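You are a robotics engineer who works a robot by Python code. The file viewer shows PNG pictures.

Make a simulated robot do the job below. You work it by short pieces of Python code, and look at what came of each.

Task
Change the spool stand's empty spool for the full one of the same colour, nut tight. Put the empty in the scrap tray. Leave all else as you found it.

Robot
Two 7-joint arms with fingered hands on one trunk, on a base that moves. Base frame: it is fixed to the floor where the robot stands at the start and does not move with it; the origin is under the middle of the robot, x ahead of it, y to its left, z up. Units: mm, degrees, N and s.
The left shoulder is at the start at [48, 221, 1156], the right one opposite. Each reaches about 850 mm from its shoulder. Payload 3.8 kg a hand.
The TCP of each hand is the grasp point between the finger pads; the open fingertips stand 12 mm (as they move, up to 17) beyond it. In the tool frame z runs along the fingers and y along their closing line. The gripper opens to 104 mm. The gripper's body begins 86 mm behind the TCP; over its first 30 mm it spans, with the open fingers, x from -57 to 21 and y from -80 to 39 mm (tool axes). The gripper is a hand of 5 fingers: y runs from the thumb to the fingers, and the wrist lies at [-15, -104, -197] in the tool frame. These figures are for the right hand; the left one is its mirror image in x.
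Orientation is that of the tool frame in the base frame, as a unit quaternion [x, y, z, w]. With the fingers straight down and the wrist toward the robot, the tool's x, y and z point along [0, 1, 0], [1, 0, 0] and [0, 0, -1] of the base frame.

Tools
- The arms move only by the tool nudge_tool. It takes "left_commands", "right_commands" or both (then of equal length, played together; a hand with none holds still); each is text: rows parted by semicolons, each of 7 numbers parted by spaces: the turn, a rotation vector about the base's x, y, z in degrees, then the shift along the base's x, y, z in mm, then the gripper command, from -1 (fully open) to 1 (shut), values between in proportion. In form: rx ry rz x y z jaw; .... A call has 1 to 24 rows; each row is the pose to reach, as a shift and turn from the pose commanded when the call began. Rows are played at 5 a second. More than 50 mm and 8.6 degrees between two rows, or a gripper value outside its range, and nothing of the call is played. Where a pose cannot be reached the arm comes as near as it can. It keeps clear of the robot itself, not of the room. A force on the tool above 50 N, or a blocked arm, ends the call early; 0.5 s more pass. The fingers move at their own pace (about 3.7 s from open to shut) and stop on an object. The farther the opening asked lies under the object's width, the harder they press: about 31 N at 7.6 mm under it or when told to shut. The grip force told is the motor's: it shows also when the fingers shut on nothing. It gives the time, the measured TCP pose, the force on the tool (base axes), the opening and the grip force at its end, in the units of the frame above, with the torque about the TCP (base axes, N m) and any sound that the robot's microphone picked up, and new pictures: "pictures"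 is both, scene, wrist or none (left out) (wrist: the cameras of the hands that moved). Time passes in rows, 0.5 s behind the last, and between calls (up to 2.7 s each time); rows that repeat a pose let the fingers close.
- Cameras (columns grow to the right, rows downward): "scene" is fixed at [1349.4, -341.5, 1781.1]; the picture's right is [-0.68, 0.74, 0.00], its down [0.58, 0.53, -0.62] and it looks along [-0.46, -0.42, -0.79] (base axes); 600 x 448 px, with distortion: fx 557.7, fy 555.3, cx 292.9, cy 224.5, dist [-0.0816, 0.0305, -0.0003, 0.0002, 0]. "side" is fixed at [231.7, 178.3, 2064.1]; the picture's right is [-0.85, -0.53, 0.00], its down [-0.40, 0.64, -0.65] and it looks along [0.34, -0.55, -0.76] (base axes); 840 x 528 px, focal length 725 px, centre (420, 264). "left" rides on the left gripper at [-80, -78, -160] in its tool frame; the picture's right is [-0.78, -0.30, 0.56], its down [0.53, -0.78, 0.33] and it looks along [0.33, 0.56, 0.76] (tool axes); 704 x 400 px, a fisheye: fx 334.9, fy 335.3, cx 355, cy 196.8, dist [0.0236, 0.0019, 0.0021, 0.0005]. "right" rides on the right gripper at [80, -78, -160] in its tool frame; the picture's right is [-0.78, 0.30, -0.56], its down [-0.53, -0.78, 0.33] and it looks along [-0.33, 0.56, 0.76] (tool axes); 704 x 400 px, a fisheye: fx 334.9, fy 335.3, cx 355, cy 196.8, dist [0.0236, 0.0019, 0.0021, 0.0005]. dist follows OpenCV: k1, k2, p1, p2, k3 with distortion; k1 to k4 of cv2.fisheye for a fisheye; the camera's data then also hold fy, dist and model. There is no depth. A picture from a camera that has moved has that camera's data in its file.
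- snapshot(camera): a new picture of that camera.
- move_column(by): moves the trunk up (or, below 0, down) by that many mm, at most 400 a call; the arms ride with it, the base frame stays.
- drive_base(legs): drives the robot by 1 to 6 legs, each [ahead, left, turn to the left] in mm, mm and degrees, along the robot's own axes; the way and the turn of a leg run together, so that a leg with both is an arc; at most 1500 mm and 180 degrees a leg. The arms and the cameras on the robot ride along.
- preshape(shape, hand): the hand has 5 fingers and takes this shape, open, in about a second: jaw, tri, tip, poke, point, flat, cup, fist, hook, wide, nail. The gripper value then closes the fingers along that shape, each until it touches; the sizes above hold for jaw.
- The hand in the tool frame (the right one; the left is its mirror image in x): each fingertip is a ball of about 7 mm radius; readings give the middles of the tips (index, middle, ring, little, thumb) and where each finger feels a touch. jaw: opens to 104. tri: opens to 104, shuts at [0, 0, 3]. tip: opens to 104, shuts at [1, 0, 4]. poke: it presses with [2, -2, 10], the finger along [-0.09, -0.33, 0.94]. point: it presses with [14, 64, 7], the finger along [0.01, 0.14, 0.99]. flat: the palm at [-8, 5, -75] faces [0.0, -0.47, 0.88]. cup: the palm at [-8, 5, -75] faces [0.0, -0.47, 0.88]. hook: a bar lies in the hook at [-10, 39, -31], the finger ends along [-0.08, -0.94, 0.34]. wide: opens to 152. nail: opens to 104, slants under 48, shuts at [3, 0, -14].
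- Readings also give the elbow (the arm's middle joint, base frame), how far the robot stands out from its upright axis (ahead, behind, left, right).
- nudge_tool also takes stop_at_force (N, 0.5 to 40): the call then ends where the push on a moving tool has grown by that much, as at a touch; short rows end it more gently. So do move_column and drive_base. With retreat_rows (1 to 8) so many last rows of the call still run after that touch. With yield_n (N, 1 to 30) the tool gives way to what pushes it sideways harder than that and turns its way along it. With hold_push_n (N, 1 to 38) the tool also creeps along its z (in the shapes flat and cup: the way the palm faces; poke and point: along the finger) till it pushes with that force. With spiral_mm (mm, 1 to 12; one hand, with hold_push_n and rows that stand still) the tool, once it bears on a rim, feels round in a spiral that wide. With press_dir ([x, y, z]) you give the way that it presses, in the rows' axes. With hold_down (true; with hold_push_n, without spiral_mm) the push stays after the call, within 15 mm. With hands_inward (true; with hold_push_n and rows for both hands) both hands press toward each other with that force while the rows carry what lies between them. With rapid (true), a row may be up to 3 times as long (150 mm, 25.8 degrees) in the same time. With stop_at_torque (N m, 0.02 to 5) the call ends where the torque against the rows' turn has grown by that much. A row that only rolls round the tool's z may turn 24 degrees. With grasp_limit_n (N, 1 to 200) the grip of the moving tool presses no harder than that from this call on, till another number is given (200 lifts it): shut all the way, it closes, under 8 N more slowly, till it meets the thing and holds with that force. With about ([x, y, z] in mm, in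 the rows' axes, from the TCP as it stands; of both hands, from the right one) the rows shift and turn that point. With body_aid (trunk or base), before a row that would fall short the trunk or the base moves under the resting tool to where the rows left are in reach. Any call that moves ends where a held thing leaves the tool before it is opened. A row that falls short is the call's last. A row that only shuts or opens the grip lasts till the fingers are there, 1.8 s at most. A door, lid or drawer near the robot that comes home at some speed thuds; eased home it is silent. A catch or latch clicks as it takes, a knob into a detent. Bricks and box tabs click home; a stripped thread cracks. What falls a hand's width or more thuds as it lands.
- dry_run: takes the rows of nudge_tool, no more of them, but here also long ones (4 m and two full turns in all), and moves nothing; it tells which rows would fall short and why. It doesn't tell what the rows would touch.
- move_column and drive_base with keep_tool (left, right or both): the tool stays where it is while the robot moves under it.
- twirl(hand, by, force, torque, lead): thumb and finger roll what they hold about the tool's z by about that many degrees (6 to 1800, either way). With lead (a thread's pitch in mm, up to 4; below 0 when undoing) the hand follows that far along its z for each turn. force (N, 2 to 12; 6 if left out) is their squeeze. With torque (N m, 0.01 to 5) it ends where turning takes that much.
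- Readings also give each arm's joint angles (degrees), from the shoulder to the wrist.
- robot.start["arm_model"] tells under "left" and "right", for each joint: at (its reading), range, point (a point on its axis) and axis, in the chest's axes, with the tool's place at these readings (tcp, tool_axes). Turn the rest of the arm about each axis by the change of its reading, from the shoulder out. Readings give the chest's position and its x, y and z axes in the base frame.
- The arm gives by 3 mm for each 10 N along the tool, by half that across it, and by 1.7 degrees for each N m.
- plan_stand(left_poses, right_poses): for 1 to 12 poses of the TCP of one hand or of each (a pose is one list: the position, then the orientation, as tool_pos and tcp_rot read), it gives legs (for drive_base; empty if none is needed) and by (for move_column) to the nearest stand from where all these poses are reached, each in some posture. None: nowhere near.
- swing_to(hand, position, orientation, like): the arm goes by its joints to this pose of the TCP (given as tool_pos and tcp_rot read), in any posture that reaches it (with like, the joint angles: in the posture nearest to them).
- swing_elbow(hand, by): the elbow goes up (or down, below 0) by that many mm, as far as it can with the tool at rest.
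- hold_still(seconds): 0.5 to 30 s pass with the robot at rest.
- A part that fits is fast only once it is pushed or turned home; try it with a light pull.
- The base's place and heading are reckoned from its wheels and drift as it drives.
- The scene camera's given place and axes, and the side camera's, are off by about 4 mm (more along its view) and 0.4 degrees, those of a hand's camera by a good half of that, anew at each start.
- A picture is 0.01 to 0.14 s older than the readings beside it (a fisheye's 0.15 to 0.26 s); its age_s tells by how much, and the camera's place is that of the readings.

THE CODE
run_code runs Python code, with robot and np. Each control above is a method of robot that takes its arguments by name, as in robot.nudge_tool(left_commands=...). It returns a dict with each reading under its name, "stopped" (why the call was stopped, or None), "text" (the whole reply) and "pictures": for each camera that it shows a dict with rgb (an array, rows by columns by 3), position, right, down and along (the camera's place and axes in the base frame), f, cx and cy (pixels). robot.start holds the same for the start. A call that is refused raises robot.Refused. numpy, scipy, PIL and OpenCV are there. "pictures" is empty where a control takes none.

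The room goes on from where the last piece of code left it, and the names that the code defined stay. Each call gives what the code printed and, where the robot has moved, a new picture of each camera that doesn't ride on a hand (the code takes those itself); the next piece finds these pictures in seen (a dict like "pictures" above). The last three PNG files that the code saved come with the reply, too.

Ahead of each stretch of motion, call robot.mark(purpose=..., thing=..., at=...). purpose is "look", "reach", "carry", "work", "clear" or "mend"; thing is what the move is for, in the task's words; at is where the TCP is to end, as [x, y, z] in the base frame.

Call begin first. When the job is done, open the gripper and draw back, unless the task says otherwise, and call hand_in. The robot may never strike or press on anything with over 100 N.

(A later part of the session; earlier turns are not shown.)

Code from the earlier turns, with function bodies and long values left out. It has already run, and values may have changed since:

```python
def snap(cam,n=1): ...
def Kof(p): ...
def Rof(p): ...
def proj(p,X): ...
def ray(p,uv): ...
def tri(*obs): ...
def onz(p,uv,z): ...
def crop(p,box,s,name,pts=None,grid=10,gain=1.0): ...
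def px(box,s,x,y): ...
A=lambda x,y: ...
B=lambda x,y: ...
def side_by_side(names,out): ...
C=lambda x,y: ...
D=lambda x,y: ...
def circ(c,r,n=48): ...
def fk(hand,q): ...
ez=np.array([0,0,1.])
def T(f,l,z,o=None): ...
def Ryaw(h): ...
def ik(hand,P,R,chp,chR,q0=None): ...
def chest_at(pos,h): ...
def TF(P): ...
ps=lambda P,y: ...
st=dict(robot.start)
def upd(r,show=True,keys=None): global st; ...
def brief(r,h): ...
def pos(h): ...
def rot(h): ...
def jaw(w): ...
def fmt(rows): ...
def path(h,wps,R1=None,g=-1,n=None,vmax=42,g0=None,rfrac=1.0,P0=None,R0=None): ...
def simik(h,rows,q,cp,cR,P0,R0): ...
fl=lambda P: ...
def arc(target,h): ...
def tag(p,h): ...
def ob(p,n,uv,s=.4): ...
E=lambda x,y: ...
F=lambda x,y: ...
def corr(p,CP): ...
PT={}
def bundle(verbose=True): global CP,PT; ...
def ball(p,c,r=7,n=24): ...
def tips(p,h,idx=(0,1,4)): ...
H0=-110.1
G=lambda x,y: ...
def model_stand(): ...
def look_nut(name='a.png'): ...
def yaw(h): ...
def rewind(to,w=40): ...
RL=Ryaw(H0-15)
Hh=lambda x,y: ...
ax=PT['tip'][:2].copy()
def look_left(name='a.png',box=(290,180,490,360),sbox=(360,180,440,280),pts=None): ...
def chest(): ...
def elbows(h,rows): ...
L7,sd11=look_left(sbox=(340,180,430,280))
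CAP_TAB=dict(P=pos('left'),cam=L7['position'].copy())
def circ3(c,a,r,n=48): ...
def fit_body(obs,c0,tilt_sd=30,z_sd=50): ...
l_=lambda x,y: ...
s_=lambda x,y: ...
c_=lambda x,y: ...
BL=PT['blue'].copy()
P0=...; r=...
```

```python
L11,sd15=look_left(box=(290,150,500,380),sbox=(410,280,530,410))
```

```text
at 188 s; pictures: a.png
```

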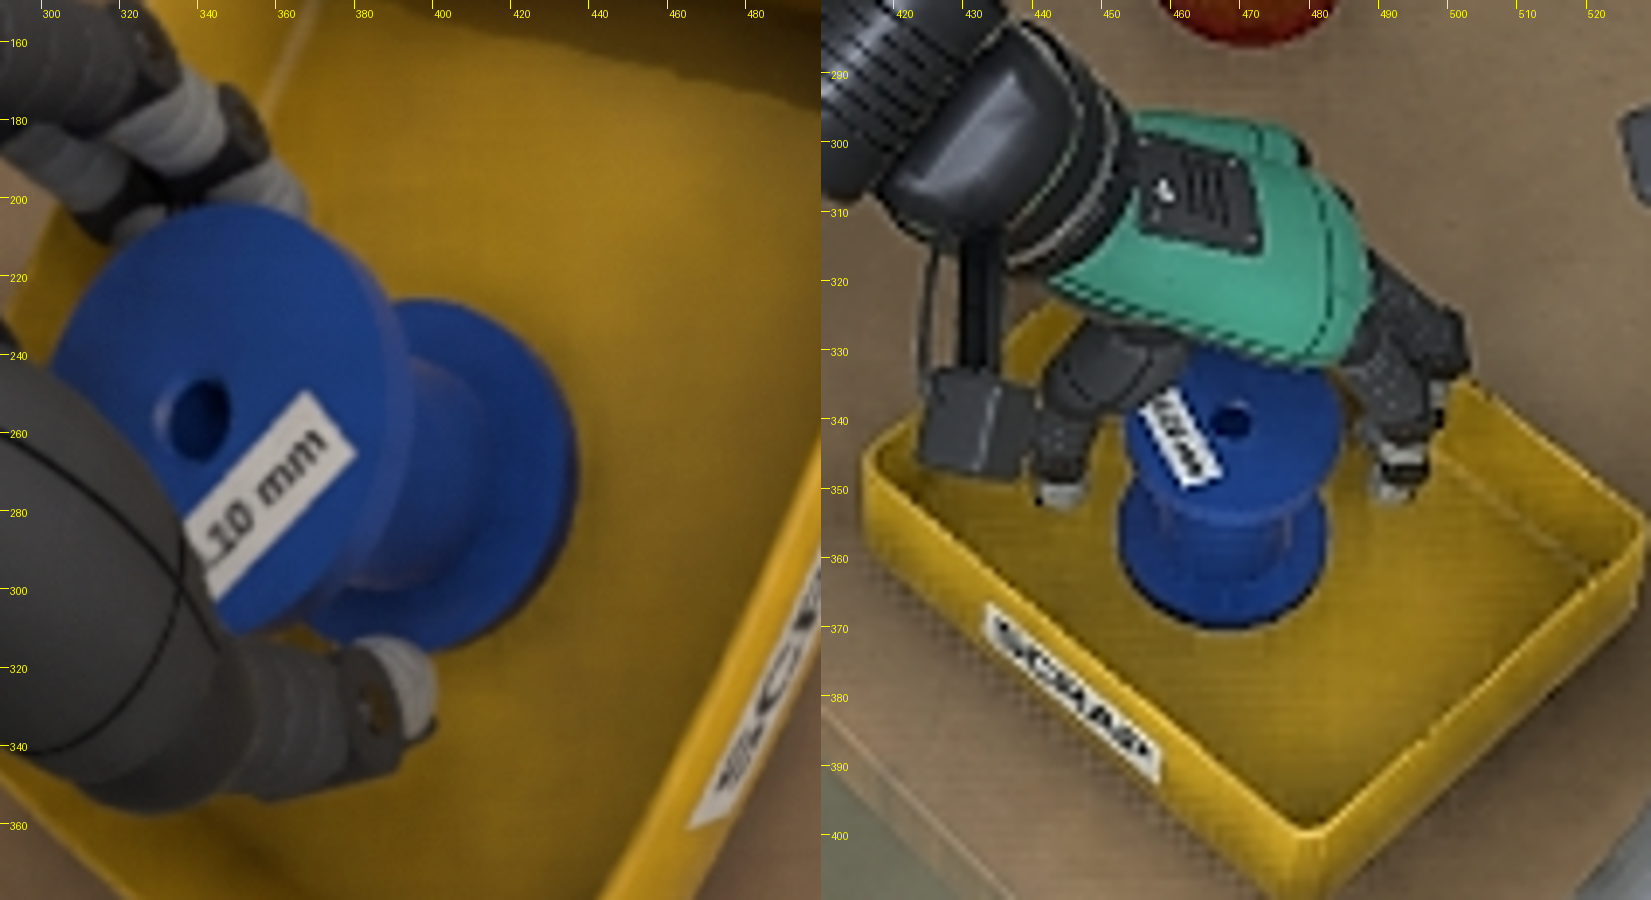

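```python
P0=pos('left'); RF=Ryaw(H0+24)
rows=path('left',[P0+[0,0,40],T(-45,-210,965),T(-15,-20,995),T(20,110,990),T(150,330,950),[BL[0],BL[1],900]],RF,g=jaw(84),n=24)
robot.mark(purpose='reach',thing='full blue spool',at=fl([BL[0],BL[1],852]))
r=brief(robot.nudge_tool(left_commands=fmt(rows)),'left')
M=np.vstack([circ(BL,31.7),circ(BL-[0,0,63],31.7),circ(BL,6,12)])
L12,sd16=look_left(box=(310,170,510,380),sbox=(300,80,390,170),pts=M); print(L12['position'],L12['R'].T@(L12['position']-L12['P']))
```

```text
clock: 193.1 | left joints allow a turn about the tool's z of: [10.0, -50.0]
   left_tool_pos: [1134.6, -1004.1, 900.0]
   left_tcp_rot: [1.0, 0.03, 0.0, 0.0]
   left_contact_force: [-0.4, -0.2, 0.1]
   left_wrist_torque: [0.01, 0.0, 0.02]
   left_gripper_width: 81.8
   left_gripper_force: 0.1
   left_shape: tri
   left_fingertips: [[-9.3, 48.9, 4.4], [9.3, 49.0, 3.6], [25.4, -6.9, -56.3], [37.2, -7.8, -61.7], [-0.4, -49.9, 2.7]]
   left_joint angles: [84.2, 47.8, -76.0, 50.5, -117.5, 54.6, -148.9]
   left_elbow: [1235.7, -583.7, 1116.0]
[1048.3 -930.8 1059.7] [ -81.75  -78.34 -159.7 ]
at 193 s; pictures: scene, side, a.png
```

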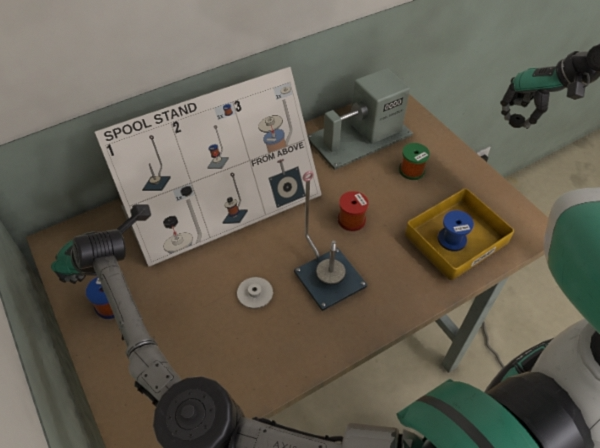

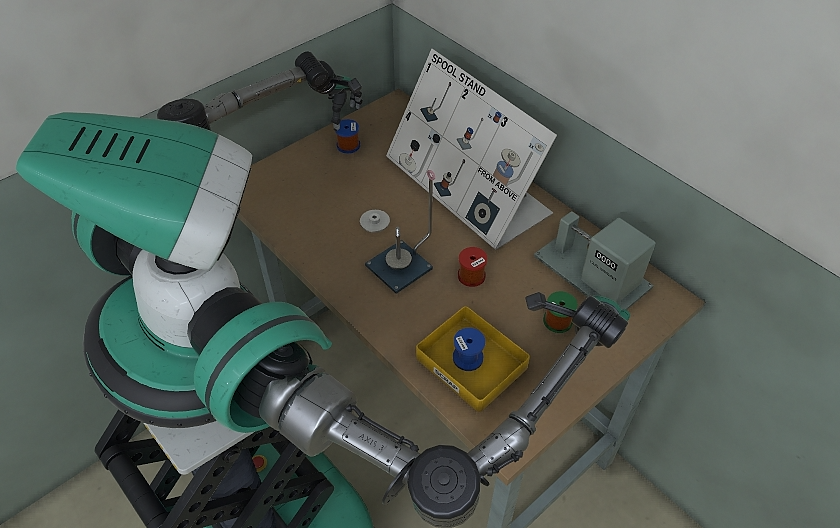

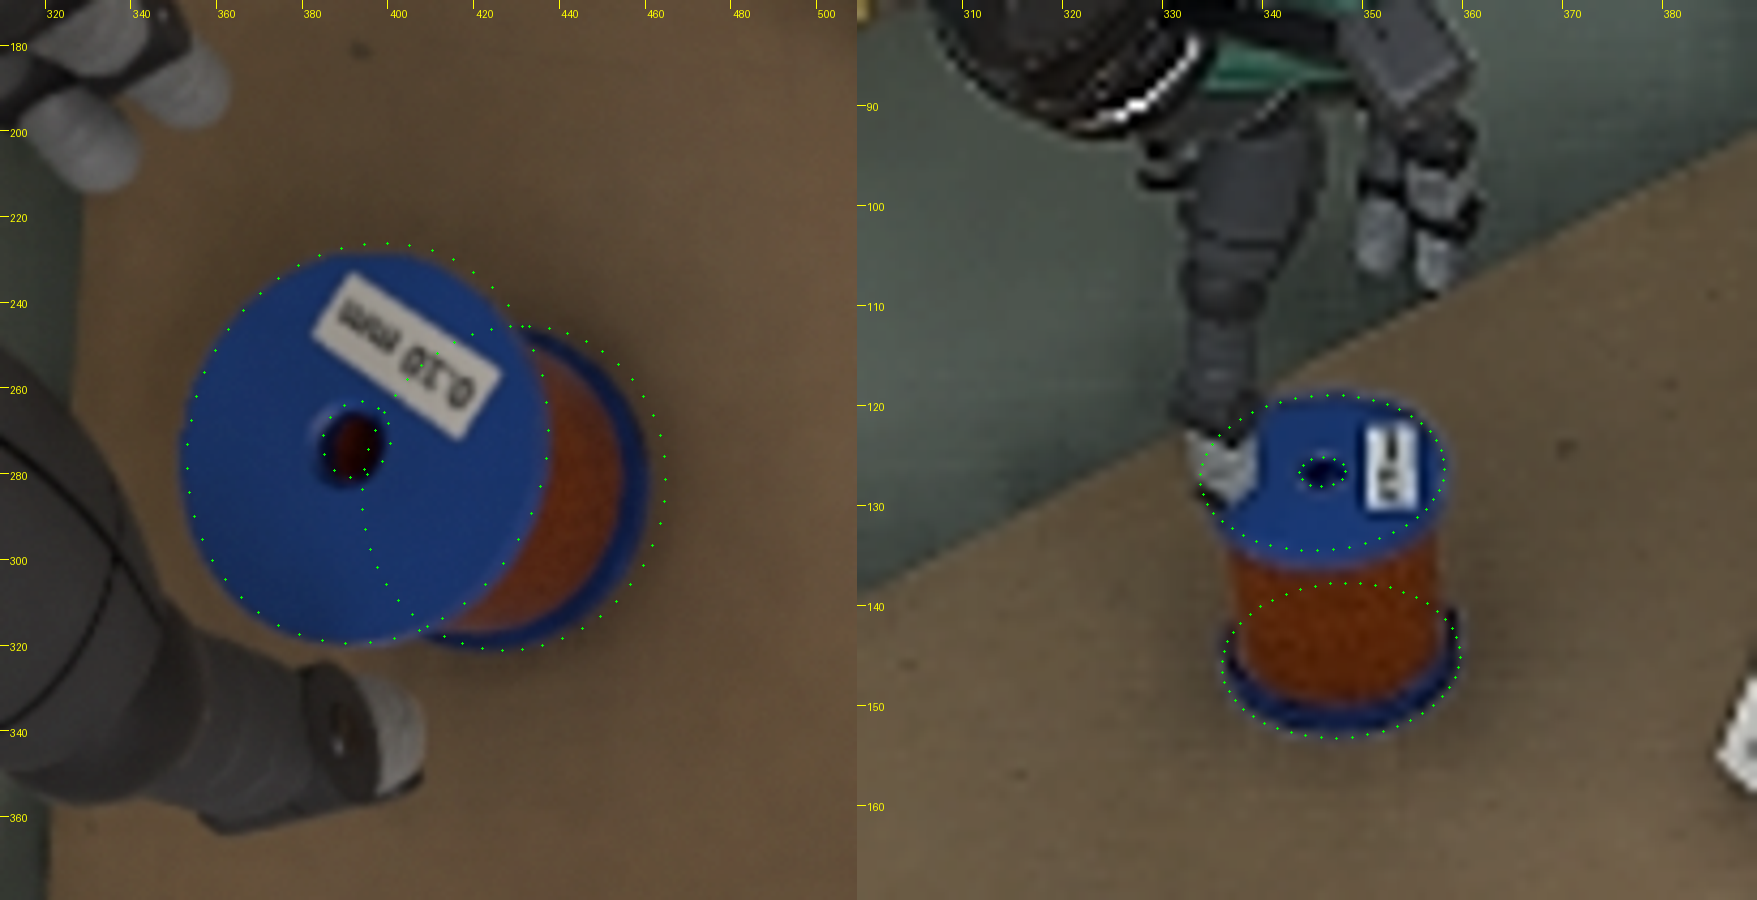

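```python
qL=corr(L12,CP); l_=lambda x,y:px((310,170),900/210,x,y)
B1=onz(qL,l_(348,446),862.5); print(B1,BL)
def tcp_cam(L): return L['position']-L['R']@np.array([-80.8,-78.5,-160.3])
print('tcp by cam',tcp_cam(L12))
sc17=snap('scene',8); sc17['hand']='scene'
crop(sc17,(305,230,360,295),14,'b.png',gain=1.6); crop(sd16,(375,220,422,275),16.5,'c.png',gain=1.6); side_by_side(['b.png','c.png'],'b.png')
Pm=(pos('left')+tcp_cam(L12))/2
tgt=np.array([B1[0],B1[1],851.])-RF.apply([0,-.3,0])
rows=path('left',[tgt],None,g=jaw(78),n=6,P0=Pm)
rows=np.vstack([rows,[*rows[-1,:6],1]])
r=brief(robot.nudge_tool(left_commands=fmt(rows),grasp_limit_n=24),'left')
c=np.array([B1[0],B1[1],862.5]); M=np.vstack([circ(c,31.7),circ(c-[0,0,63],31.7),circ(c,6,12)])
L13,sd18=look_left(box=(290,150,500,380),sbox=(300,80,390,170),pts=M); print(tcp_cam(L13))
```

```text
[ 1135.17 -1002.29   862.5 ] [ 1133.24 -1002.46   863.05]
tcp by cam [ 1133.66 -1004.32   899.4 ]
clock: 196.5 | left joints allow a turn about the tool's z of: [10.0, -40.0]
   left_tool_pos: [1134.6, -1002.2, 850.0]
   left_tcp_rot: [0.999, 0.034, 0.0, 0.001]
   left_contact_force: [0.0, 1.4, 0.0]
   left_wrist_torque: [-0.06, -0.01, 0.04]
   left_gripper_width: 46.5
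   left_gripper_force: 23.6
   left_shape: tri
   left_fingertips: [[-8.5, 29.1, 4.0], [9.1, 29.4, 3.9], [23.4, -7.2, -60.0], [36.1, -8.4, -66.5], [-0.8, -32.7, 3.0]]
   left_touch: [[-8.2, 26.9, 1.2], [8.3, 26.6, 4.3], -, -, [-0.1, -30.9, -3.4]]
   left_joint angles: [79.9, 46.3, -77.0, 48.1, -118.5, 49.3, -147.0]
   left_elbow: [1230.6, -581.1, 1101.3]
[ 1135.56 -1001.95   850.55]
at 196 s; pictures: scene, side, b.png, a.png
```

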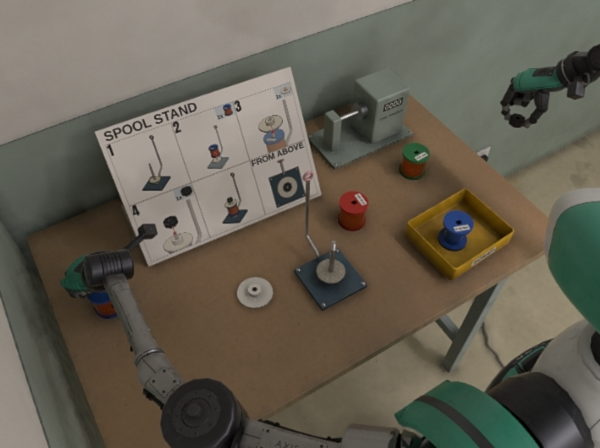

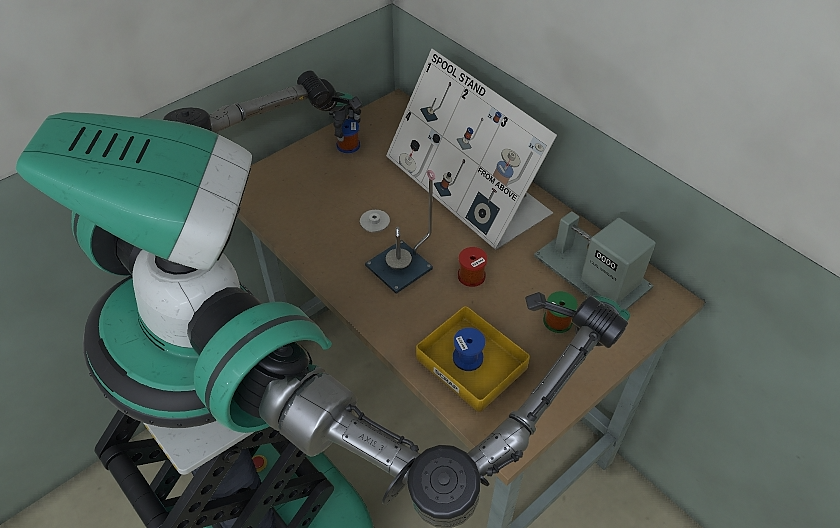

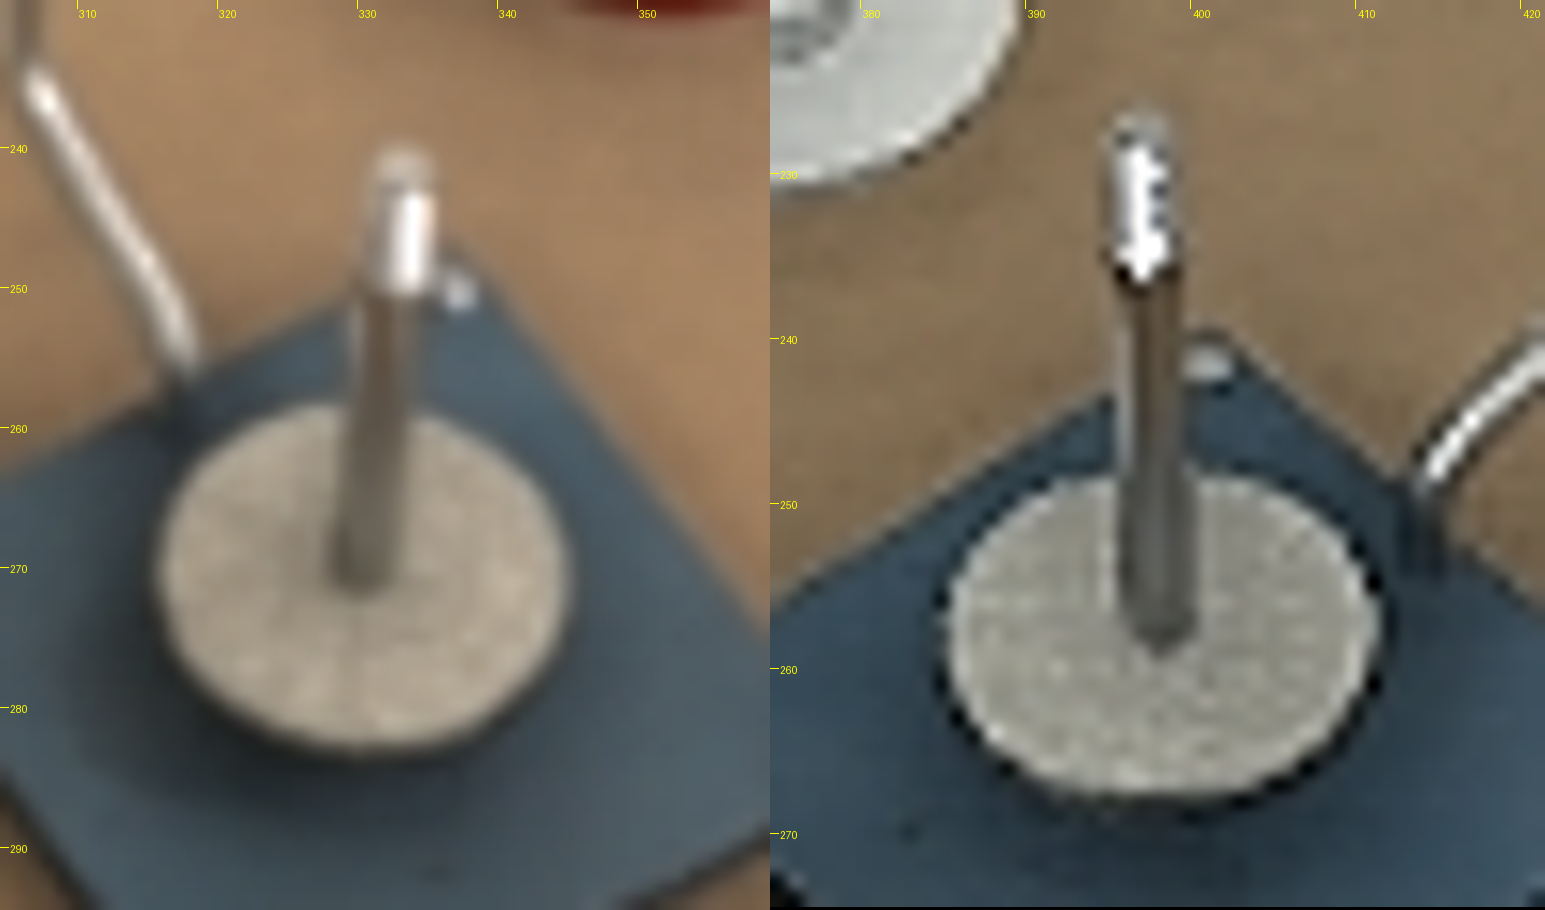

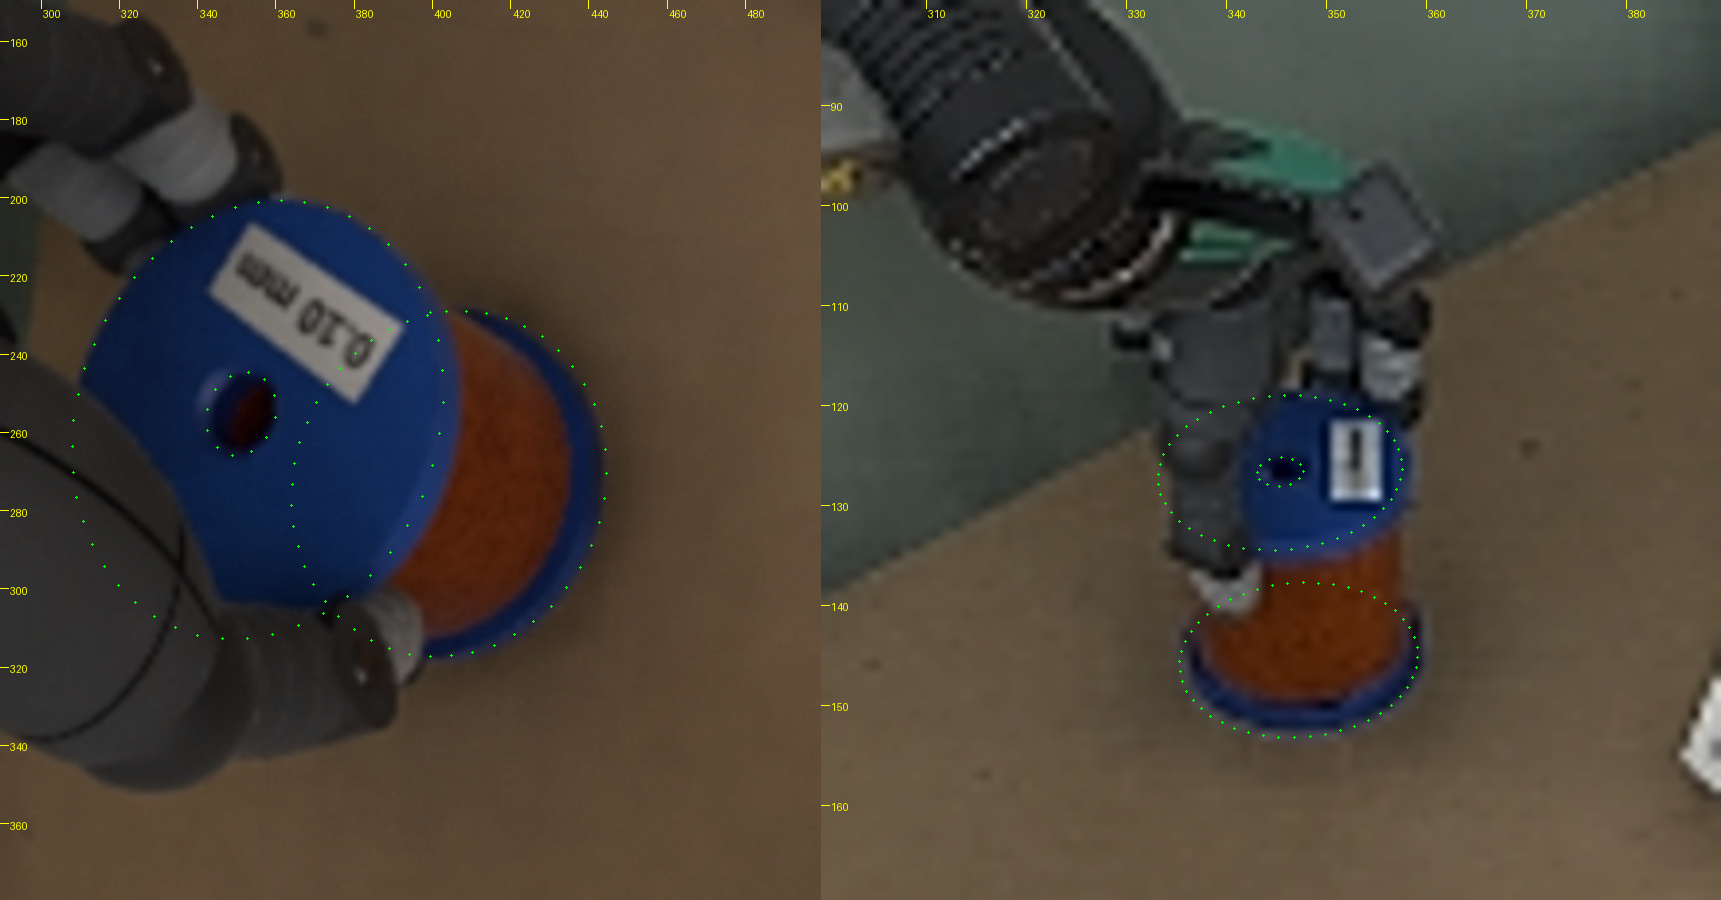

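```python
P0=(pos('left')+tcp_cam(L13))/2
rows=path('left',[P0+[0,0,35],T(135,330,955),T(20,115,1002),T(0,0,996)],RL,g=1,n=20,P0=P0); elbows('left',rows)
d=robot.dry_run(left_commands=fmt(rows))['text']; print(d)
if 'every row' in d:
    robot.mark(purpose='carry',thing='full blue spool',at=fl(T(0,0,884)))
    r=brief(robot.nudge_tool(left_commands=fmt(rows)),'left')
    c=np.array([*ax,pos('left')[2]+12]); M=np.vstack([circ(c,31.7),circ(c-[0,0,63],31.7),circ(c,6,12)]+[PT[k] for k in('s1','s2','s3','s4','tip')])
    L14,sd19=look_left(box=(290,170,540,380),sbox=(355,175,440,275),pts=M); print(tcp_cam(L14))
    sc19=snap('scene',8); sc19['hand']='scene'; crop(sc19,(295,190,375,295),9,'b.png',gain=1.6,pts=proj(corr(sc19,CP),M))
```

```text
max elbow l 411.6635673374748 last [  92.   41.  -78.  113. -121.   79. -123.] [-228.  338. 1139.]
every row is in reach
left fingertips at the last pose, as now bent (base frame): [[778.0, -715.0, 992.0], [793.0, -726.0, 992.0], [827.0, -704.0, 1056.0], [837.0, -710.0, 1062.0], [822.0, -669.0, 993.0]]
clock: 201.0 | left joints allow a turn about the tool's z of: [30.0, -320.0]
   left_tool_pos: [801.9, -697.4, 996.7]
   left_tcp_rot: [0.954, -0.301, 0.0, -0.003]
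   left_contact_force: [-1.2, 0.5, -3.4]
   left_wrist_torque: [0.01, -0.01, 0.0]
   left_gripper_width: 45.4
   left_gripper_force: 23.5
   left_shape: tri
   left_fingertips: [[-8.5, 29.1, 4.0], [9.1, 29.4, 3.9], [25.3, -3.8, -65.6], [37.4, -5.2, -69.6], [-0.8, -32.7, 3.0]]
   left_touch: [[-7.2, 26.5, 2.4], [8.8, 26.0, 3.7], -, -, [0.9, -30.3, -2.7]]
   left_joint angles: [90.8, 40.4, -76.9, 112.7, -121.6, 79.2, -123.6]
   left_elbow: [1198.7, -596.2, 1136.0]
[ 802.61 -696.54  995.31]
at 201 s; pictures: scene, side, a.png, b.png
```

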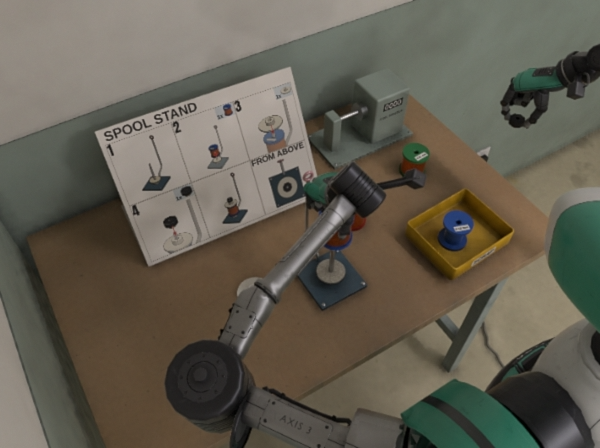

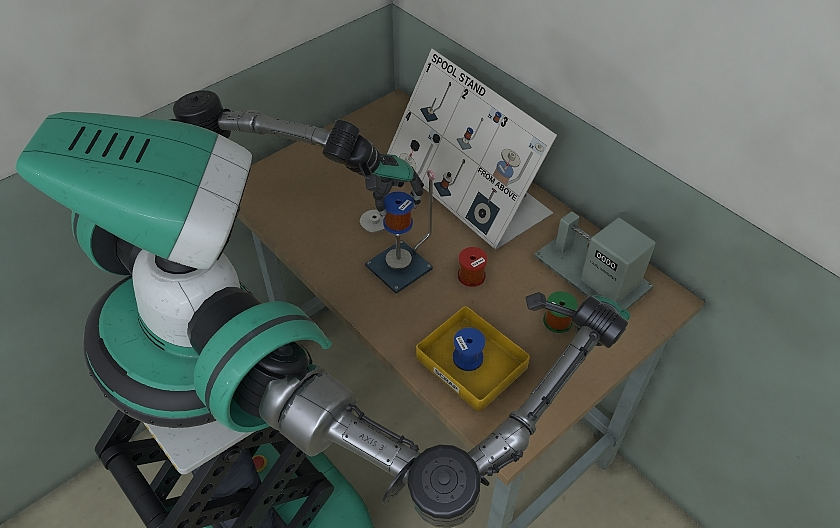

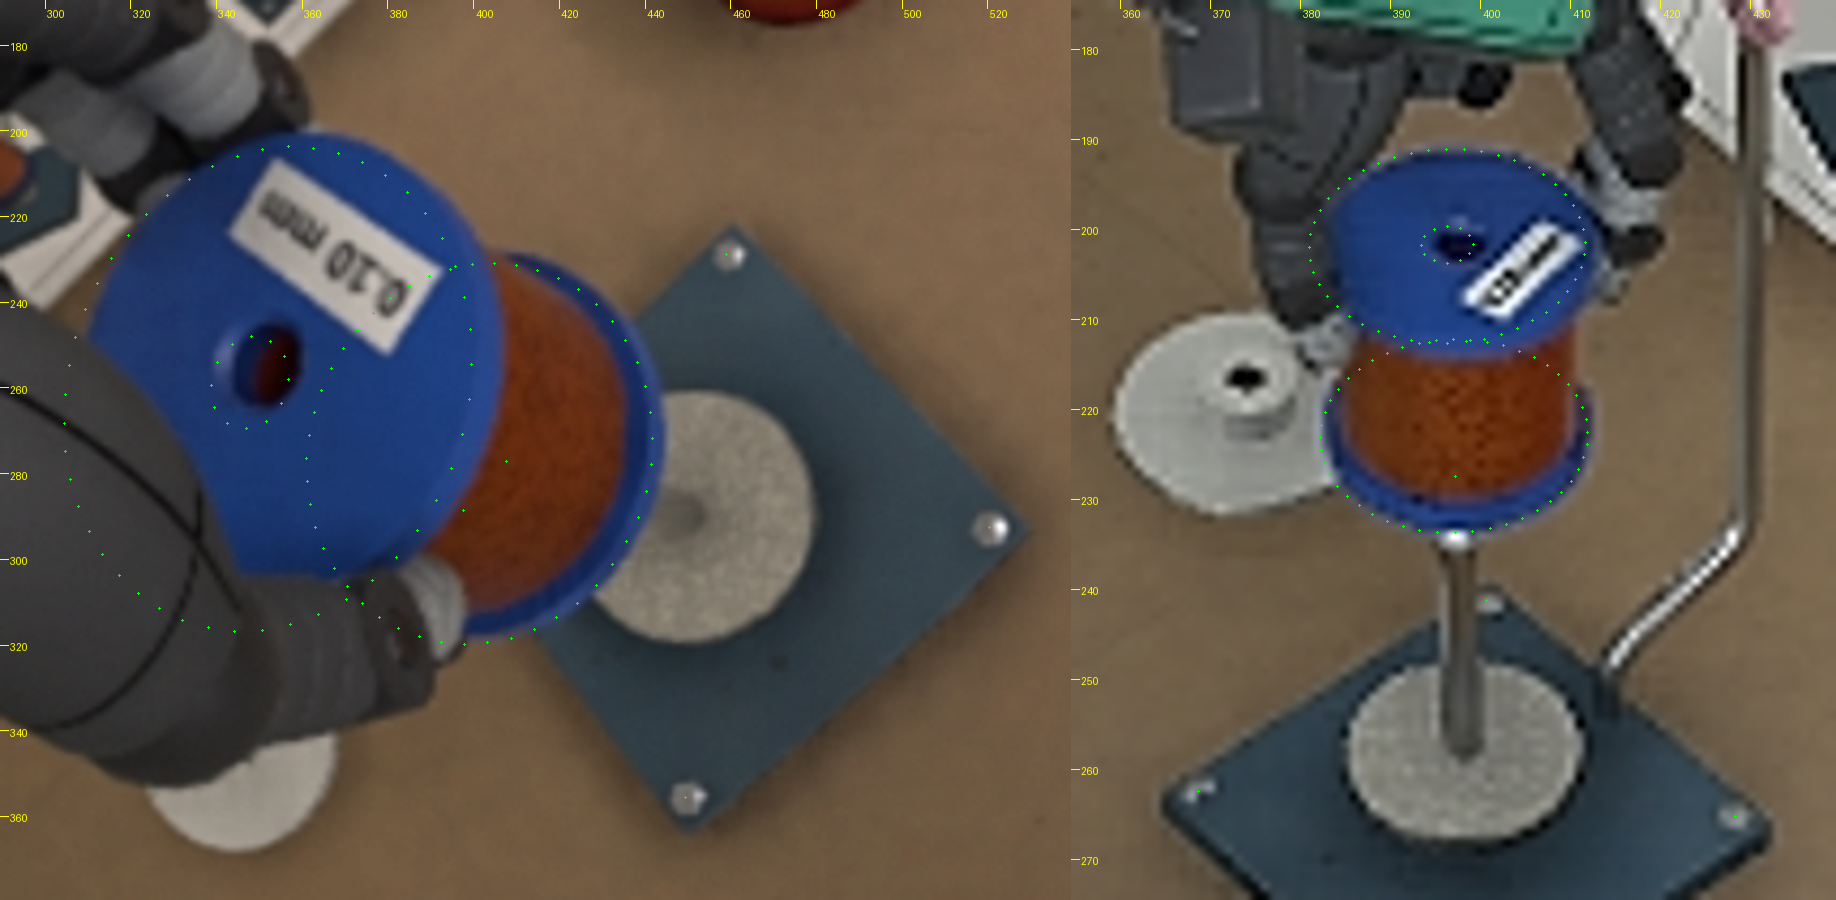

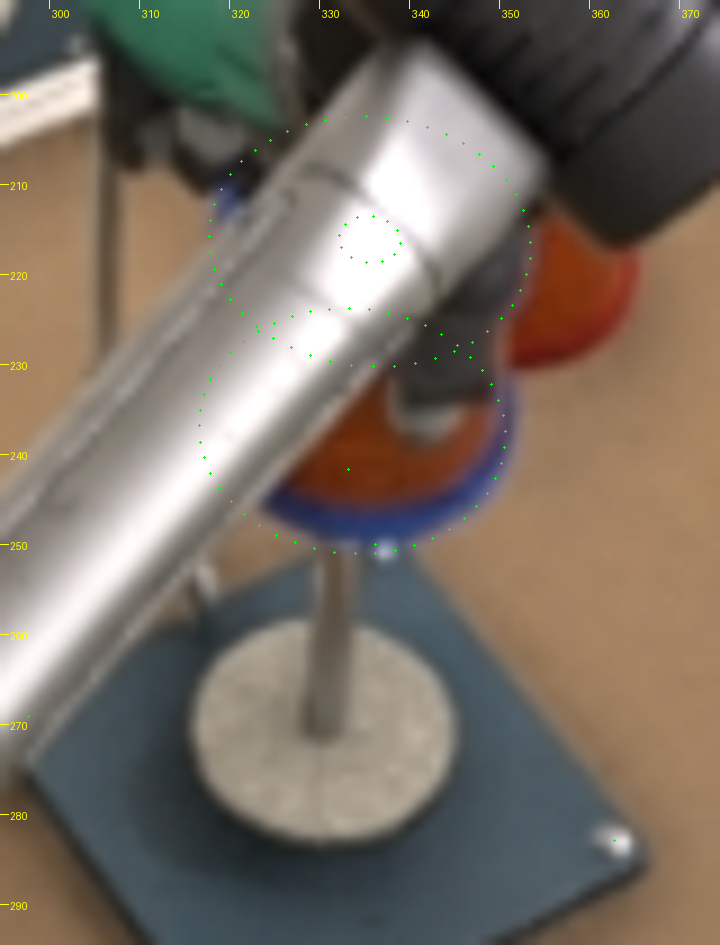

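```python
from scipy.ndimage import map_coordinates, gaussian_filter1d
def edges(p,q,c,a,rad,angs,chan,w=4):
    """edge points of a circle near its projection; angs = (from,to) picture angles in degrees (0 right, 90 down)"""
    U=proj(q,circ3(c,a,rad,72)); m=proj(q,c)[0]; im=chan(p['rgbf']); out=[]
    for u in U:
        n=(u-m)/np.linalg.norm(u-m); an=np.degrees(np.arctan2(n[1],n[0]))
        if not any((an-lo)%360<=(hi-lo) for lo,hi in angs): continue
        t=np.arange(-w,w,.1); v=map_coordinates(im,[u[1]+t*n[1],u[0]+t*n[0]],order=3)
        g=-gaussian_filter1d(v,5,order=1); i=np.argmax(g)
        if 3<i<len(t)-4: out.append(u+t[i]*n)
    return out
blue=lambda im:im[...,2]-im[...,0]
qL=corr(L14,CP); qS=corr(sd19,CP); qC=corr(sc19,CP)
c=np.array([801.5,-697,1008.]); a=ez.copy()
for it in range(2):
    o=[(qL,u,0,31.6) for u in edges(L14,qL,c,a,31.6,[(-80,-55),(-175,-150)],blue)]
    o+=[(qL,u,5,31.6) for u in edges(L14,qL,c-5*a,a,31.6,[(-35,45)],blue)]
    o+=[(qL,u,63,31.6) for u in edges(L14,qL,c-63*a,a,31.6,[(-50,80)],blue)]
    o+=[(qS,u,0,31.6) for u in edges(sd19,qS,c,a,31.6,[(-120,-50)],blue,2.5)]
    o+=[(qS,u,5,31.6) for u in edges(sd19,qS,c-5*a,a,31.6,[(30,130)],blue,2.5)]
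    o+=[(qS,u,63,31.6) for u in edges(sd19,qS,c-63*a,a,31.6,[(5,70),(110,175)],blue,2.5)]
    o+=[(qC,u,63,31.6) for u in edges(sc19,qC,c-63*a,a,31.6,[(0,55),(110,130)],blue,2.5)]
    o+=[(qS,px((355,175),9,1458-1071,244),0,0)]
    c,a,e=fit_body(o,c); print('top',c,'bottom',c-63*a,'tilt',np.degrees(a[:2]),e,'axis',ax)
M=np.vstack([circ3(c,a,31.6),circ3(c-63*a,a,31.6),circ3(c,a,6,12)])
crop(L14,(295,185,460,330),6,'a.png',gain=1.6,pts=proj(qL,M)); crop(sd19,(372,183,422,243),14.5,'b.png',gain=1.6,pts=proj(qS,M)); side_by_side(['a.png','b.png'],'a.png')
print('left only',fit_body([x for x in o if x[0] is qL],c,z_sd=1))
```

```text
top [ 801.46 -695.36 1009.61] bottom [ 802.32 -694.59  946.62] tilt [-0.79 -0.7 ] 0.4163188655791082 axis [ 804.09 -696.45]
top [ 801.45 -695.38 1009.58] bottom [ 802.39 -694.55  946.59] tilt [-0.85 -0.76] 0.4331136711966772 axis [ 804.09 -696.45]
left only (array([ 801.37, -696.15, 1008.01]), array([-0.02, -0.02,  1.  ]), np.float64(0.24620706076015245))
at 201 s; pictures: a.png
```

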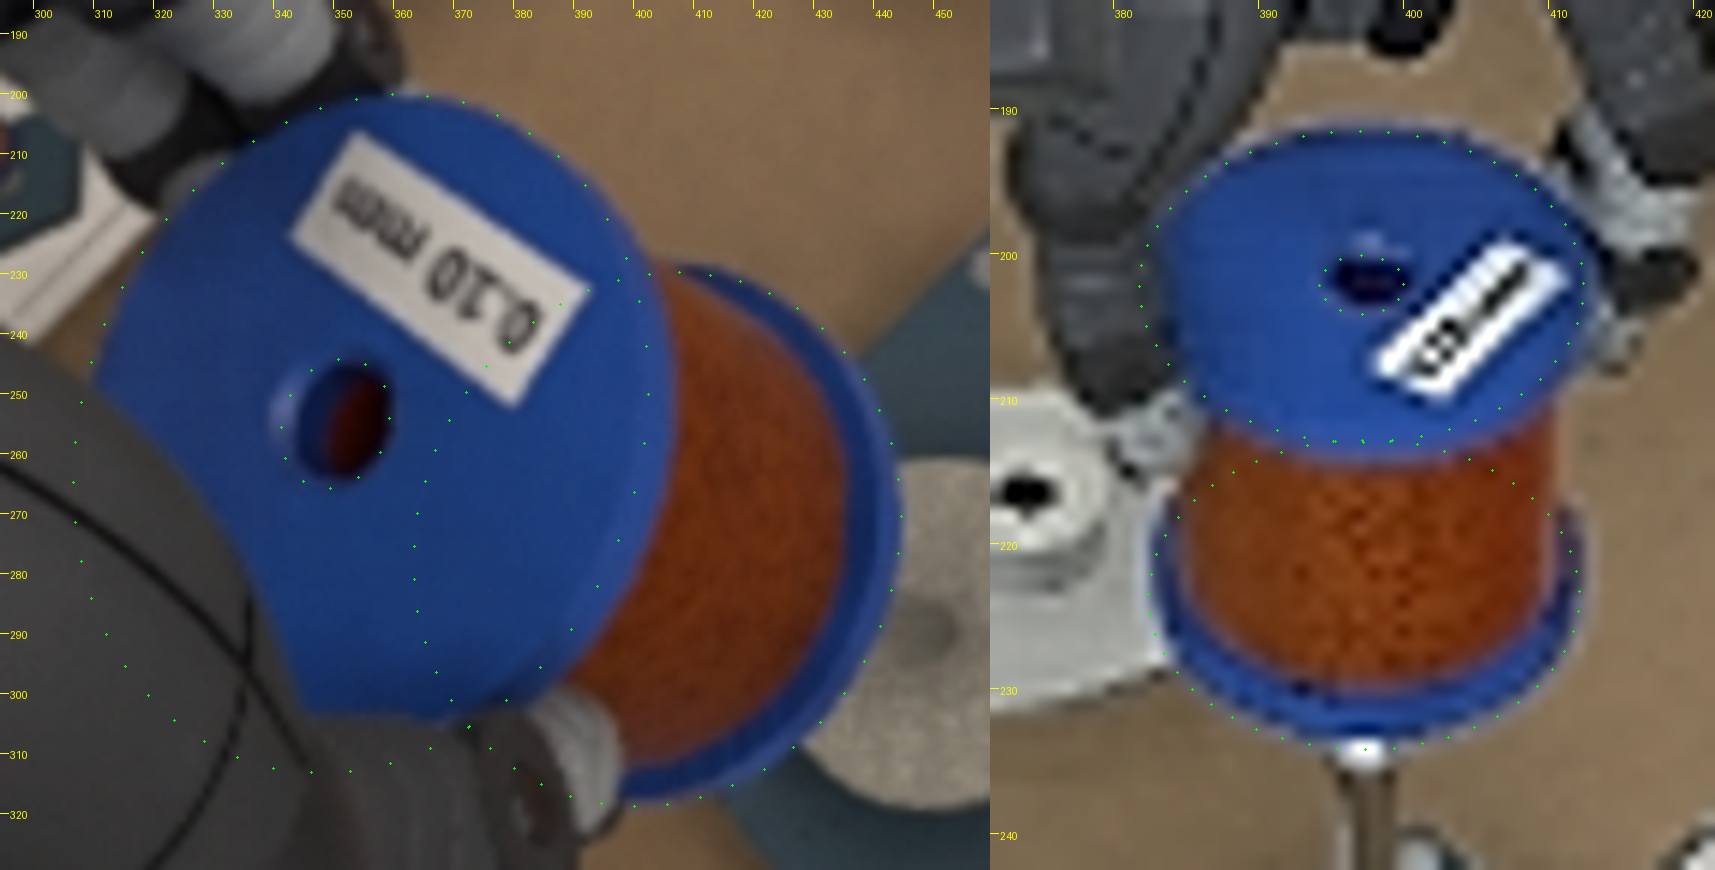

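```python
zs=[3,7]+list(np.arange(13,106,6))+[108,111,113,115,117,119]
rows=[[-.5*min(1,(i+1)/2),.6*min(1,(i+1)/2),0,2.3*min(1,(i+1)/2),-.9*min(1,(i+1)/2),-z,1] for i,z in enumerate(zs)]
print(len(rows))
r=brief(robot.nudge_tool(left_commands=fmt(rows),stop_at_force=6.5),'left')
c=np.array([*ax,895.5]); M=np.vstack([circ(c,31.6),circ(c-[0,0,63],31.6),circ(c,6,12)]+[PT[k] for k in('s1','s2','s3','s4','tip')])
L15,sd20=look_left(box=(290,150,500,380),pts=M); print(tcp_cam(L15))
```

```text
24
clock: 207.1 | left joints allow a turn about the tool's z of: [30.0, -310.0] | stopped in row 24 (left hand): the force on the tool changed by as much as was asked; the commanded pose now lies on the row's line, as far along as the tool got
   left_tool_pos: [804.2, -696.7, 884.3]
   left_tcp_rot: [0.953, -0.302, -0.005, 0.007]
   left_contact_force: [-0.3, 2.1, -1.8]
   left_wrist_torque: [-0.07, 0.01, -0.02]
   left_gripper_width: 45.1
   left_gripper_force: 24.3
   left_shape: tri
   left_fingertips: [[-8.5, 29.1, 4.0], [9.1, 29.4, 3.9], [25.3, -3.8, -65.6], [37.4, -5.2, -69.6], [-0.4, -33.1, 3.0]]
   left_touch: [[-7.6, 27.0, 1.6], [8.0, 25.7, 2.2], -, -, [0.0, -30.0, -2.5]]
   left_joint angles: [80.0, 41.8, -84.5, 112.4, -136.7, 68.4, -118.7]
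   left_elbow: [1204.5, -587.8, 1091.3]
[ 804.54 -697.76  883.78]
at 207 s; pictures: scene, side, a.png
```

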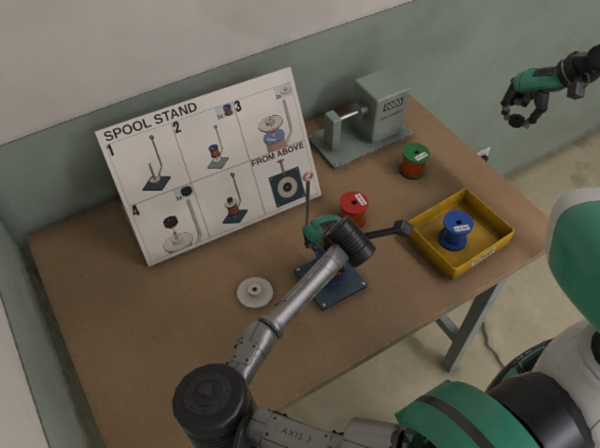

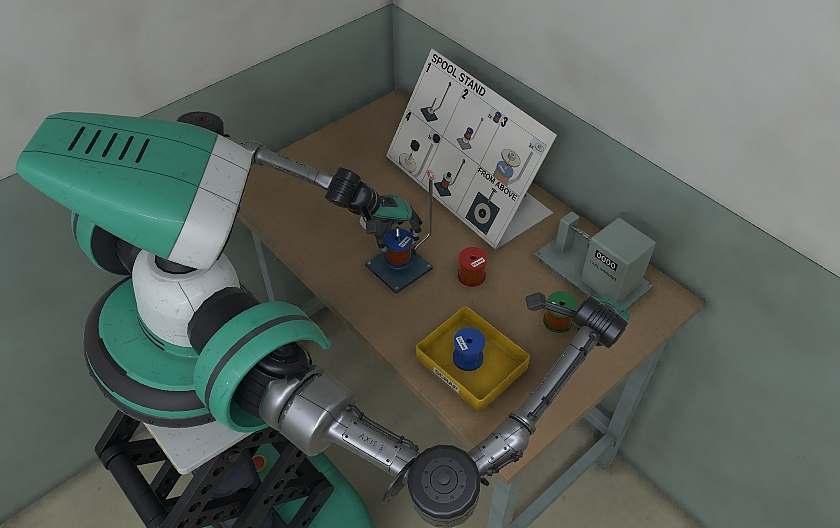

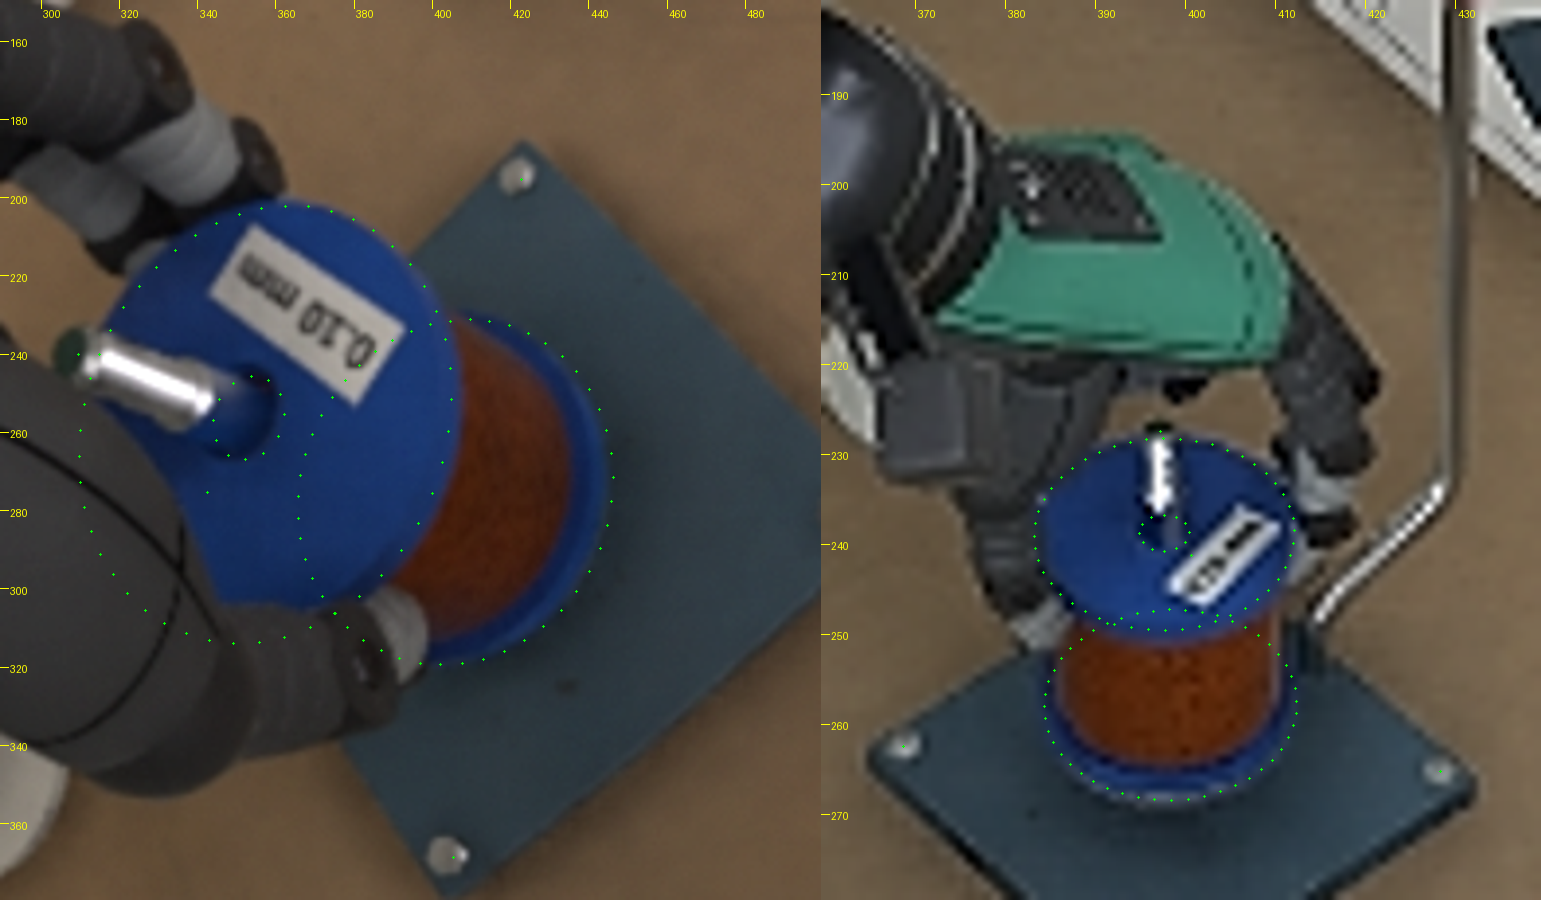

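```python
P0=(pos('left')+tcp_cam(L15))/2
CT=(CAP_TAB['P']+tcp_cam(L7))/2; print(CT)
rows=path('left',[P0+[0,0,35],T(4,14,950),T(38,115,925),CT+[0,0,30],CT],RL,g=jaw(80),n=17,P0=P0)
rows[6:,6]=jaw(38)
rows=np.vstack([[0,0,0,0,0,0,jaw(80)],rows]); print(np.array([[*TF(P0+x[3:6]),x[6]*100] for x in rows]).round(0).tolist())
robot.mark(purpose='clear',thing='full blue spool',at=fl(P0))
r=upd(robot.nudge_tool(left_commands=fmt(rows[:1])),False); print(st['left_gripper_width'])
robot.mark(purpose='reach',thing='cap disc of the spool stand',at=fl(CT))
r=brief(robot.nudge_tool(left_commands=fmt(rows[1:])),'left')
L16,sd21=look_left(sbox=(340,180,430,280)); print(tcp_cam(L16))
```

```text
[ 927.67 -794.96  817.25]
[[1.0, 1.0, 884.0, -54.0], [1.0, 1.0, 887.0, -54.0], [1.0, 1.0, 895.0, -54.0], [1.0, 1.0, 909.0, -54.0], [1.0, 2.0, 928.0, -54.0], [3.0, 11.0, 949.0, -54.0], [10.0, 34.0, 948.0, -54.0], [17.0, 55.0, 944.0, 27.0], [25.0, 77.0, 939.0, 27.0], [32.0, 98.0, 933.0, 27.0], [39.0, 118.0, 923.0, 27.0], [44.0, 132.0, 905.0, 27.0], [47.0, 142.0, 884.0, 27.0], [50.0, 149.0, 861.0, 27.0], [50.0, 150.0, 842.0, 27.0], [50.0, 150.0, 828.0, 27.0], [50.0, 150.0, 820.0, 27.0], [50.0, 150.0, 817.0, 27.0]]
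78.7
clock: 212.7 | left joints allow a turn about the tool's z of: [20.0, -160.0]
   left_tool_pos: [927.6, -796.7, 817.8]
   left_tcp_rot: [0.953, -0.302, 0.001, -0.001]
   left_contact_force: [0.3, 0.4, 1.6]
   left_wrist_torque: [-0.01, -0.01, 0.01]
   left_gripper_width: 36.1
   left_gripper_force: 0.0
   left_shape: tri
   left_fingertips: [[-9.1, 25.0, 4.6], [8.5, 25.2, 4.0], [24.6, -7.1, -54.7], [37.3, -8.0, -62.0], [-0.2, -27.4, 3.4]]
   left_touch: [[-12.9, 26.1, 11.2], -, -, -, [-3.7, -31.3, 11.7]]
   left_joint angles: [72.7, 56.0, -82.8, 99.8, -128.7, 48.3, -140.6]
   left_elbow: [1277.2, -550.7, 1086.0]
[ 927.64 -794.5   817.31]
at 213 s; pictures: scene, side, a.png
```

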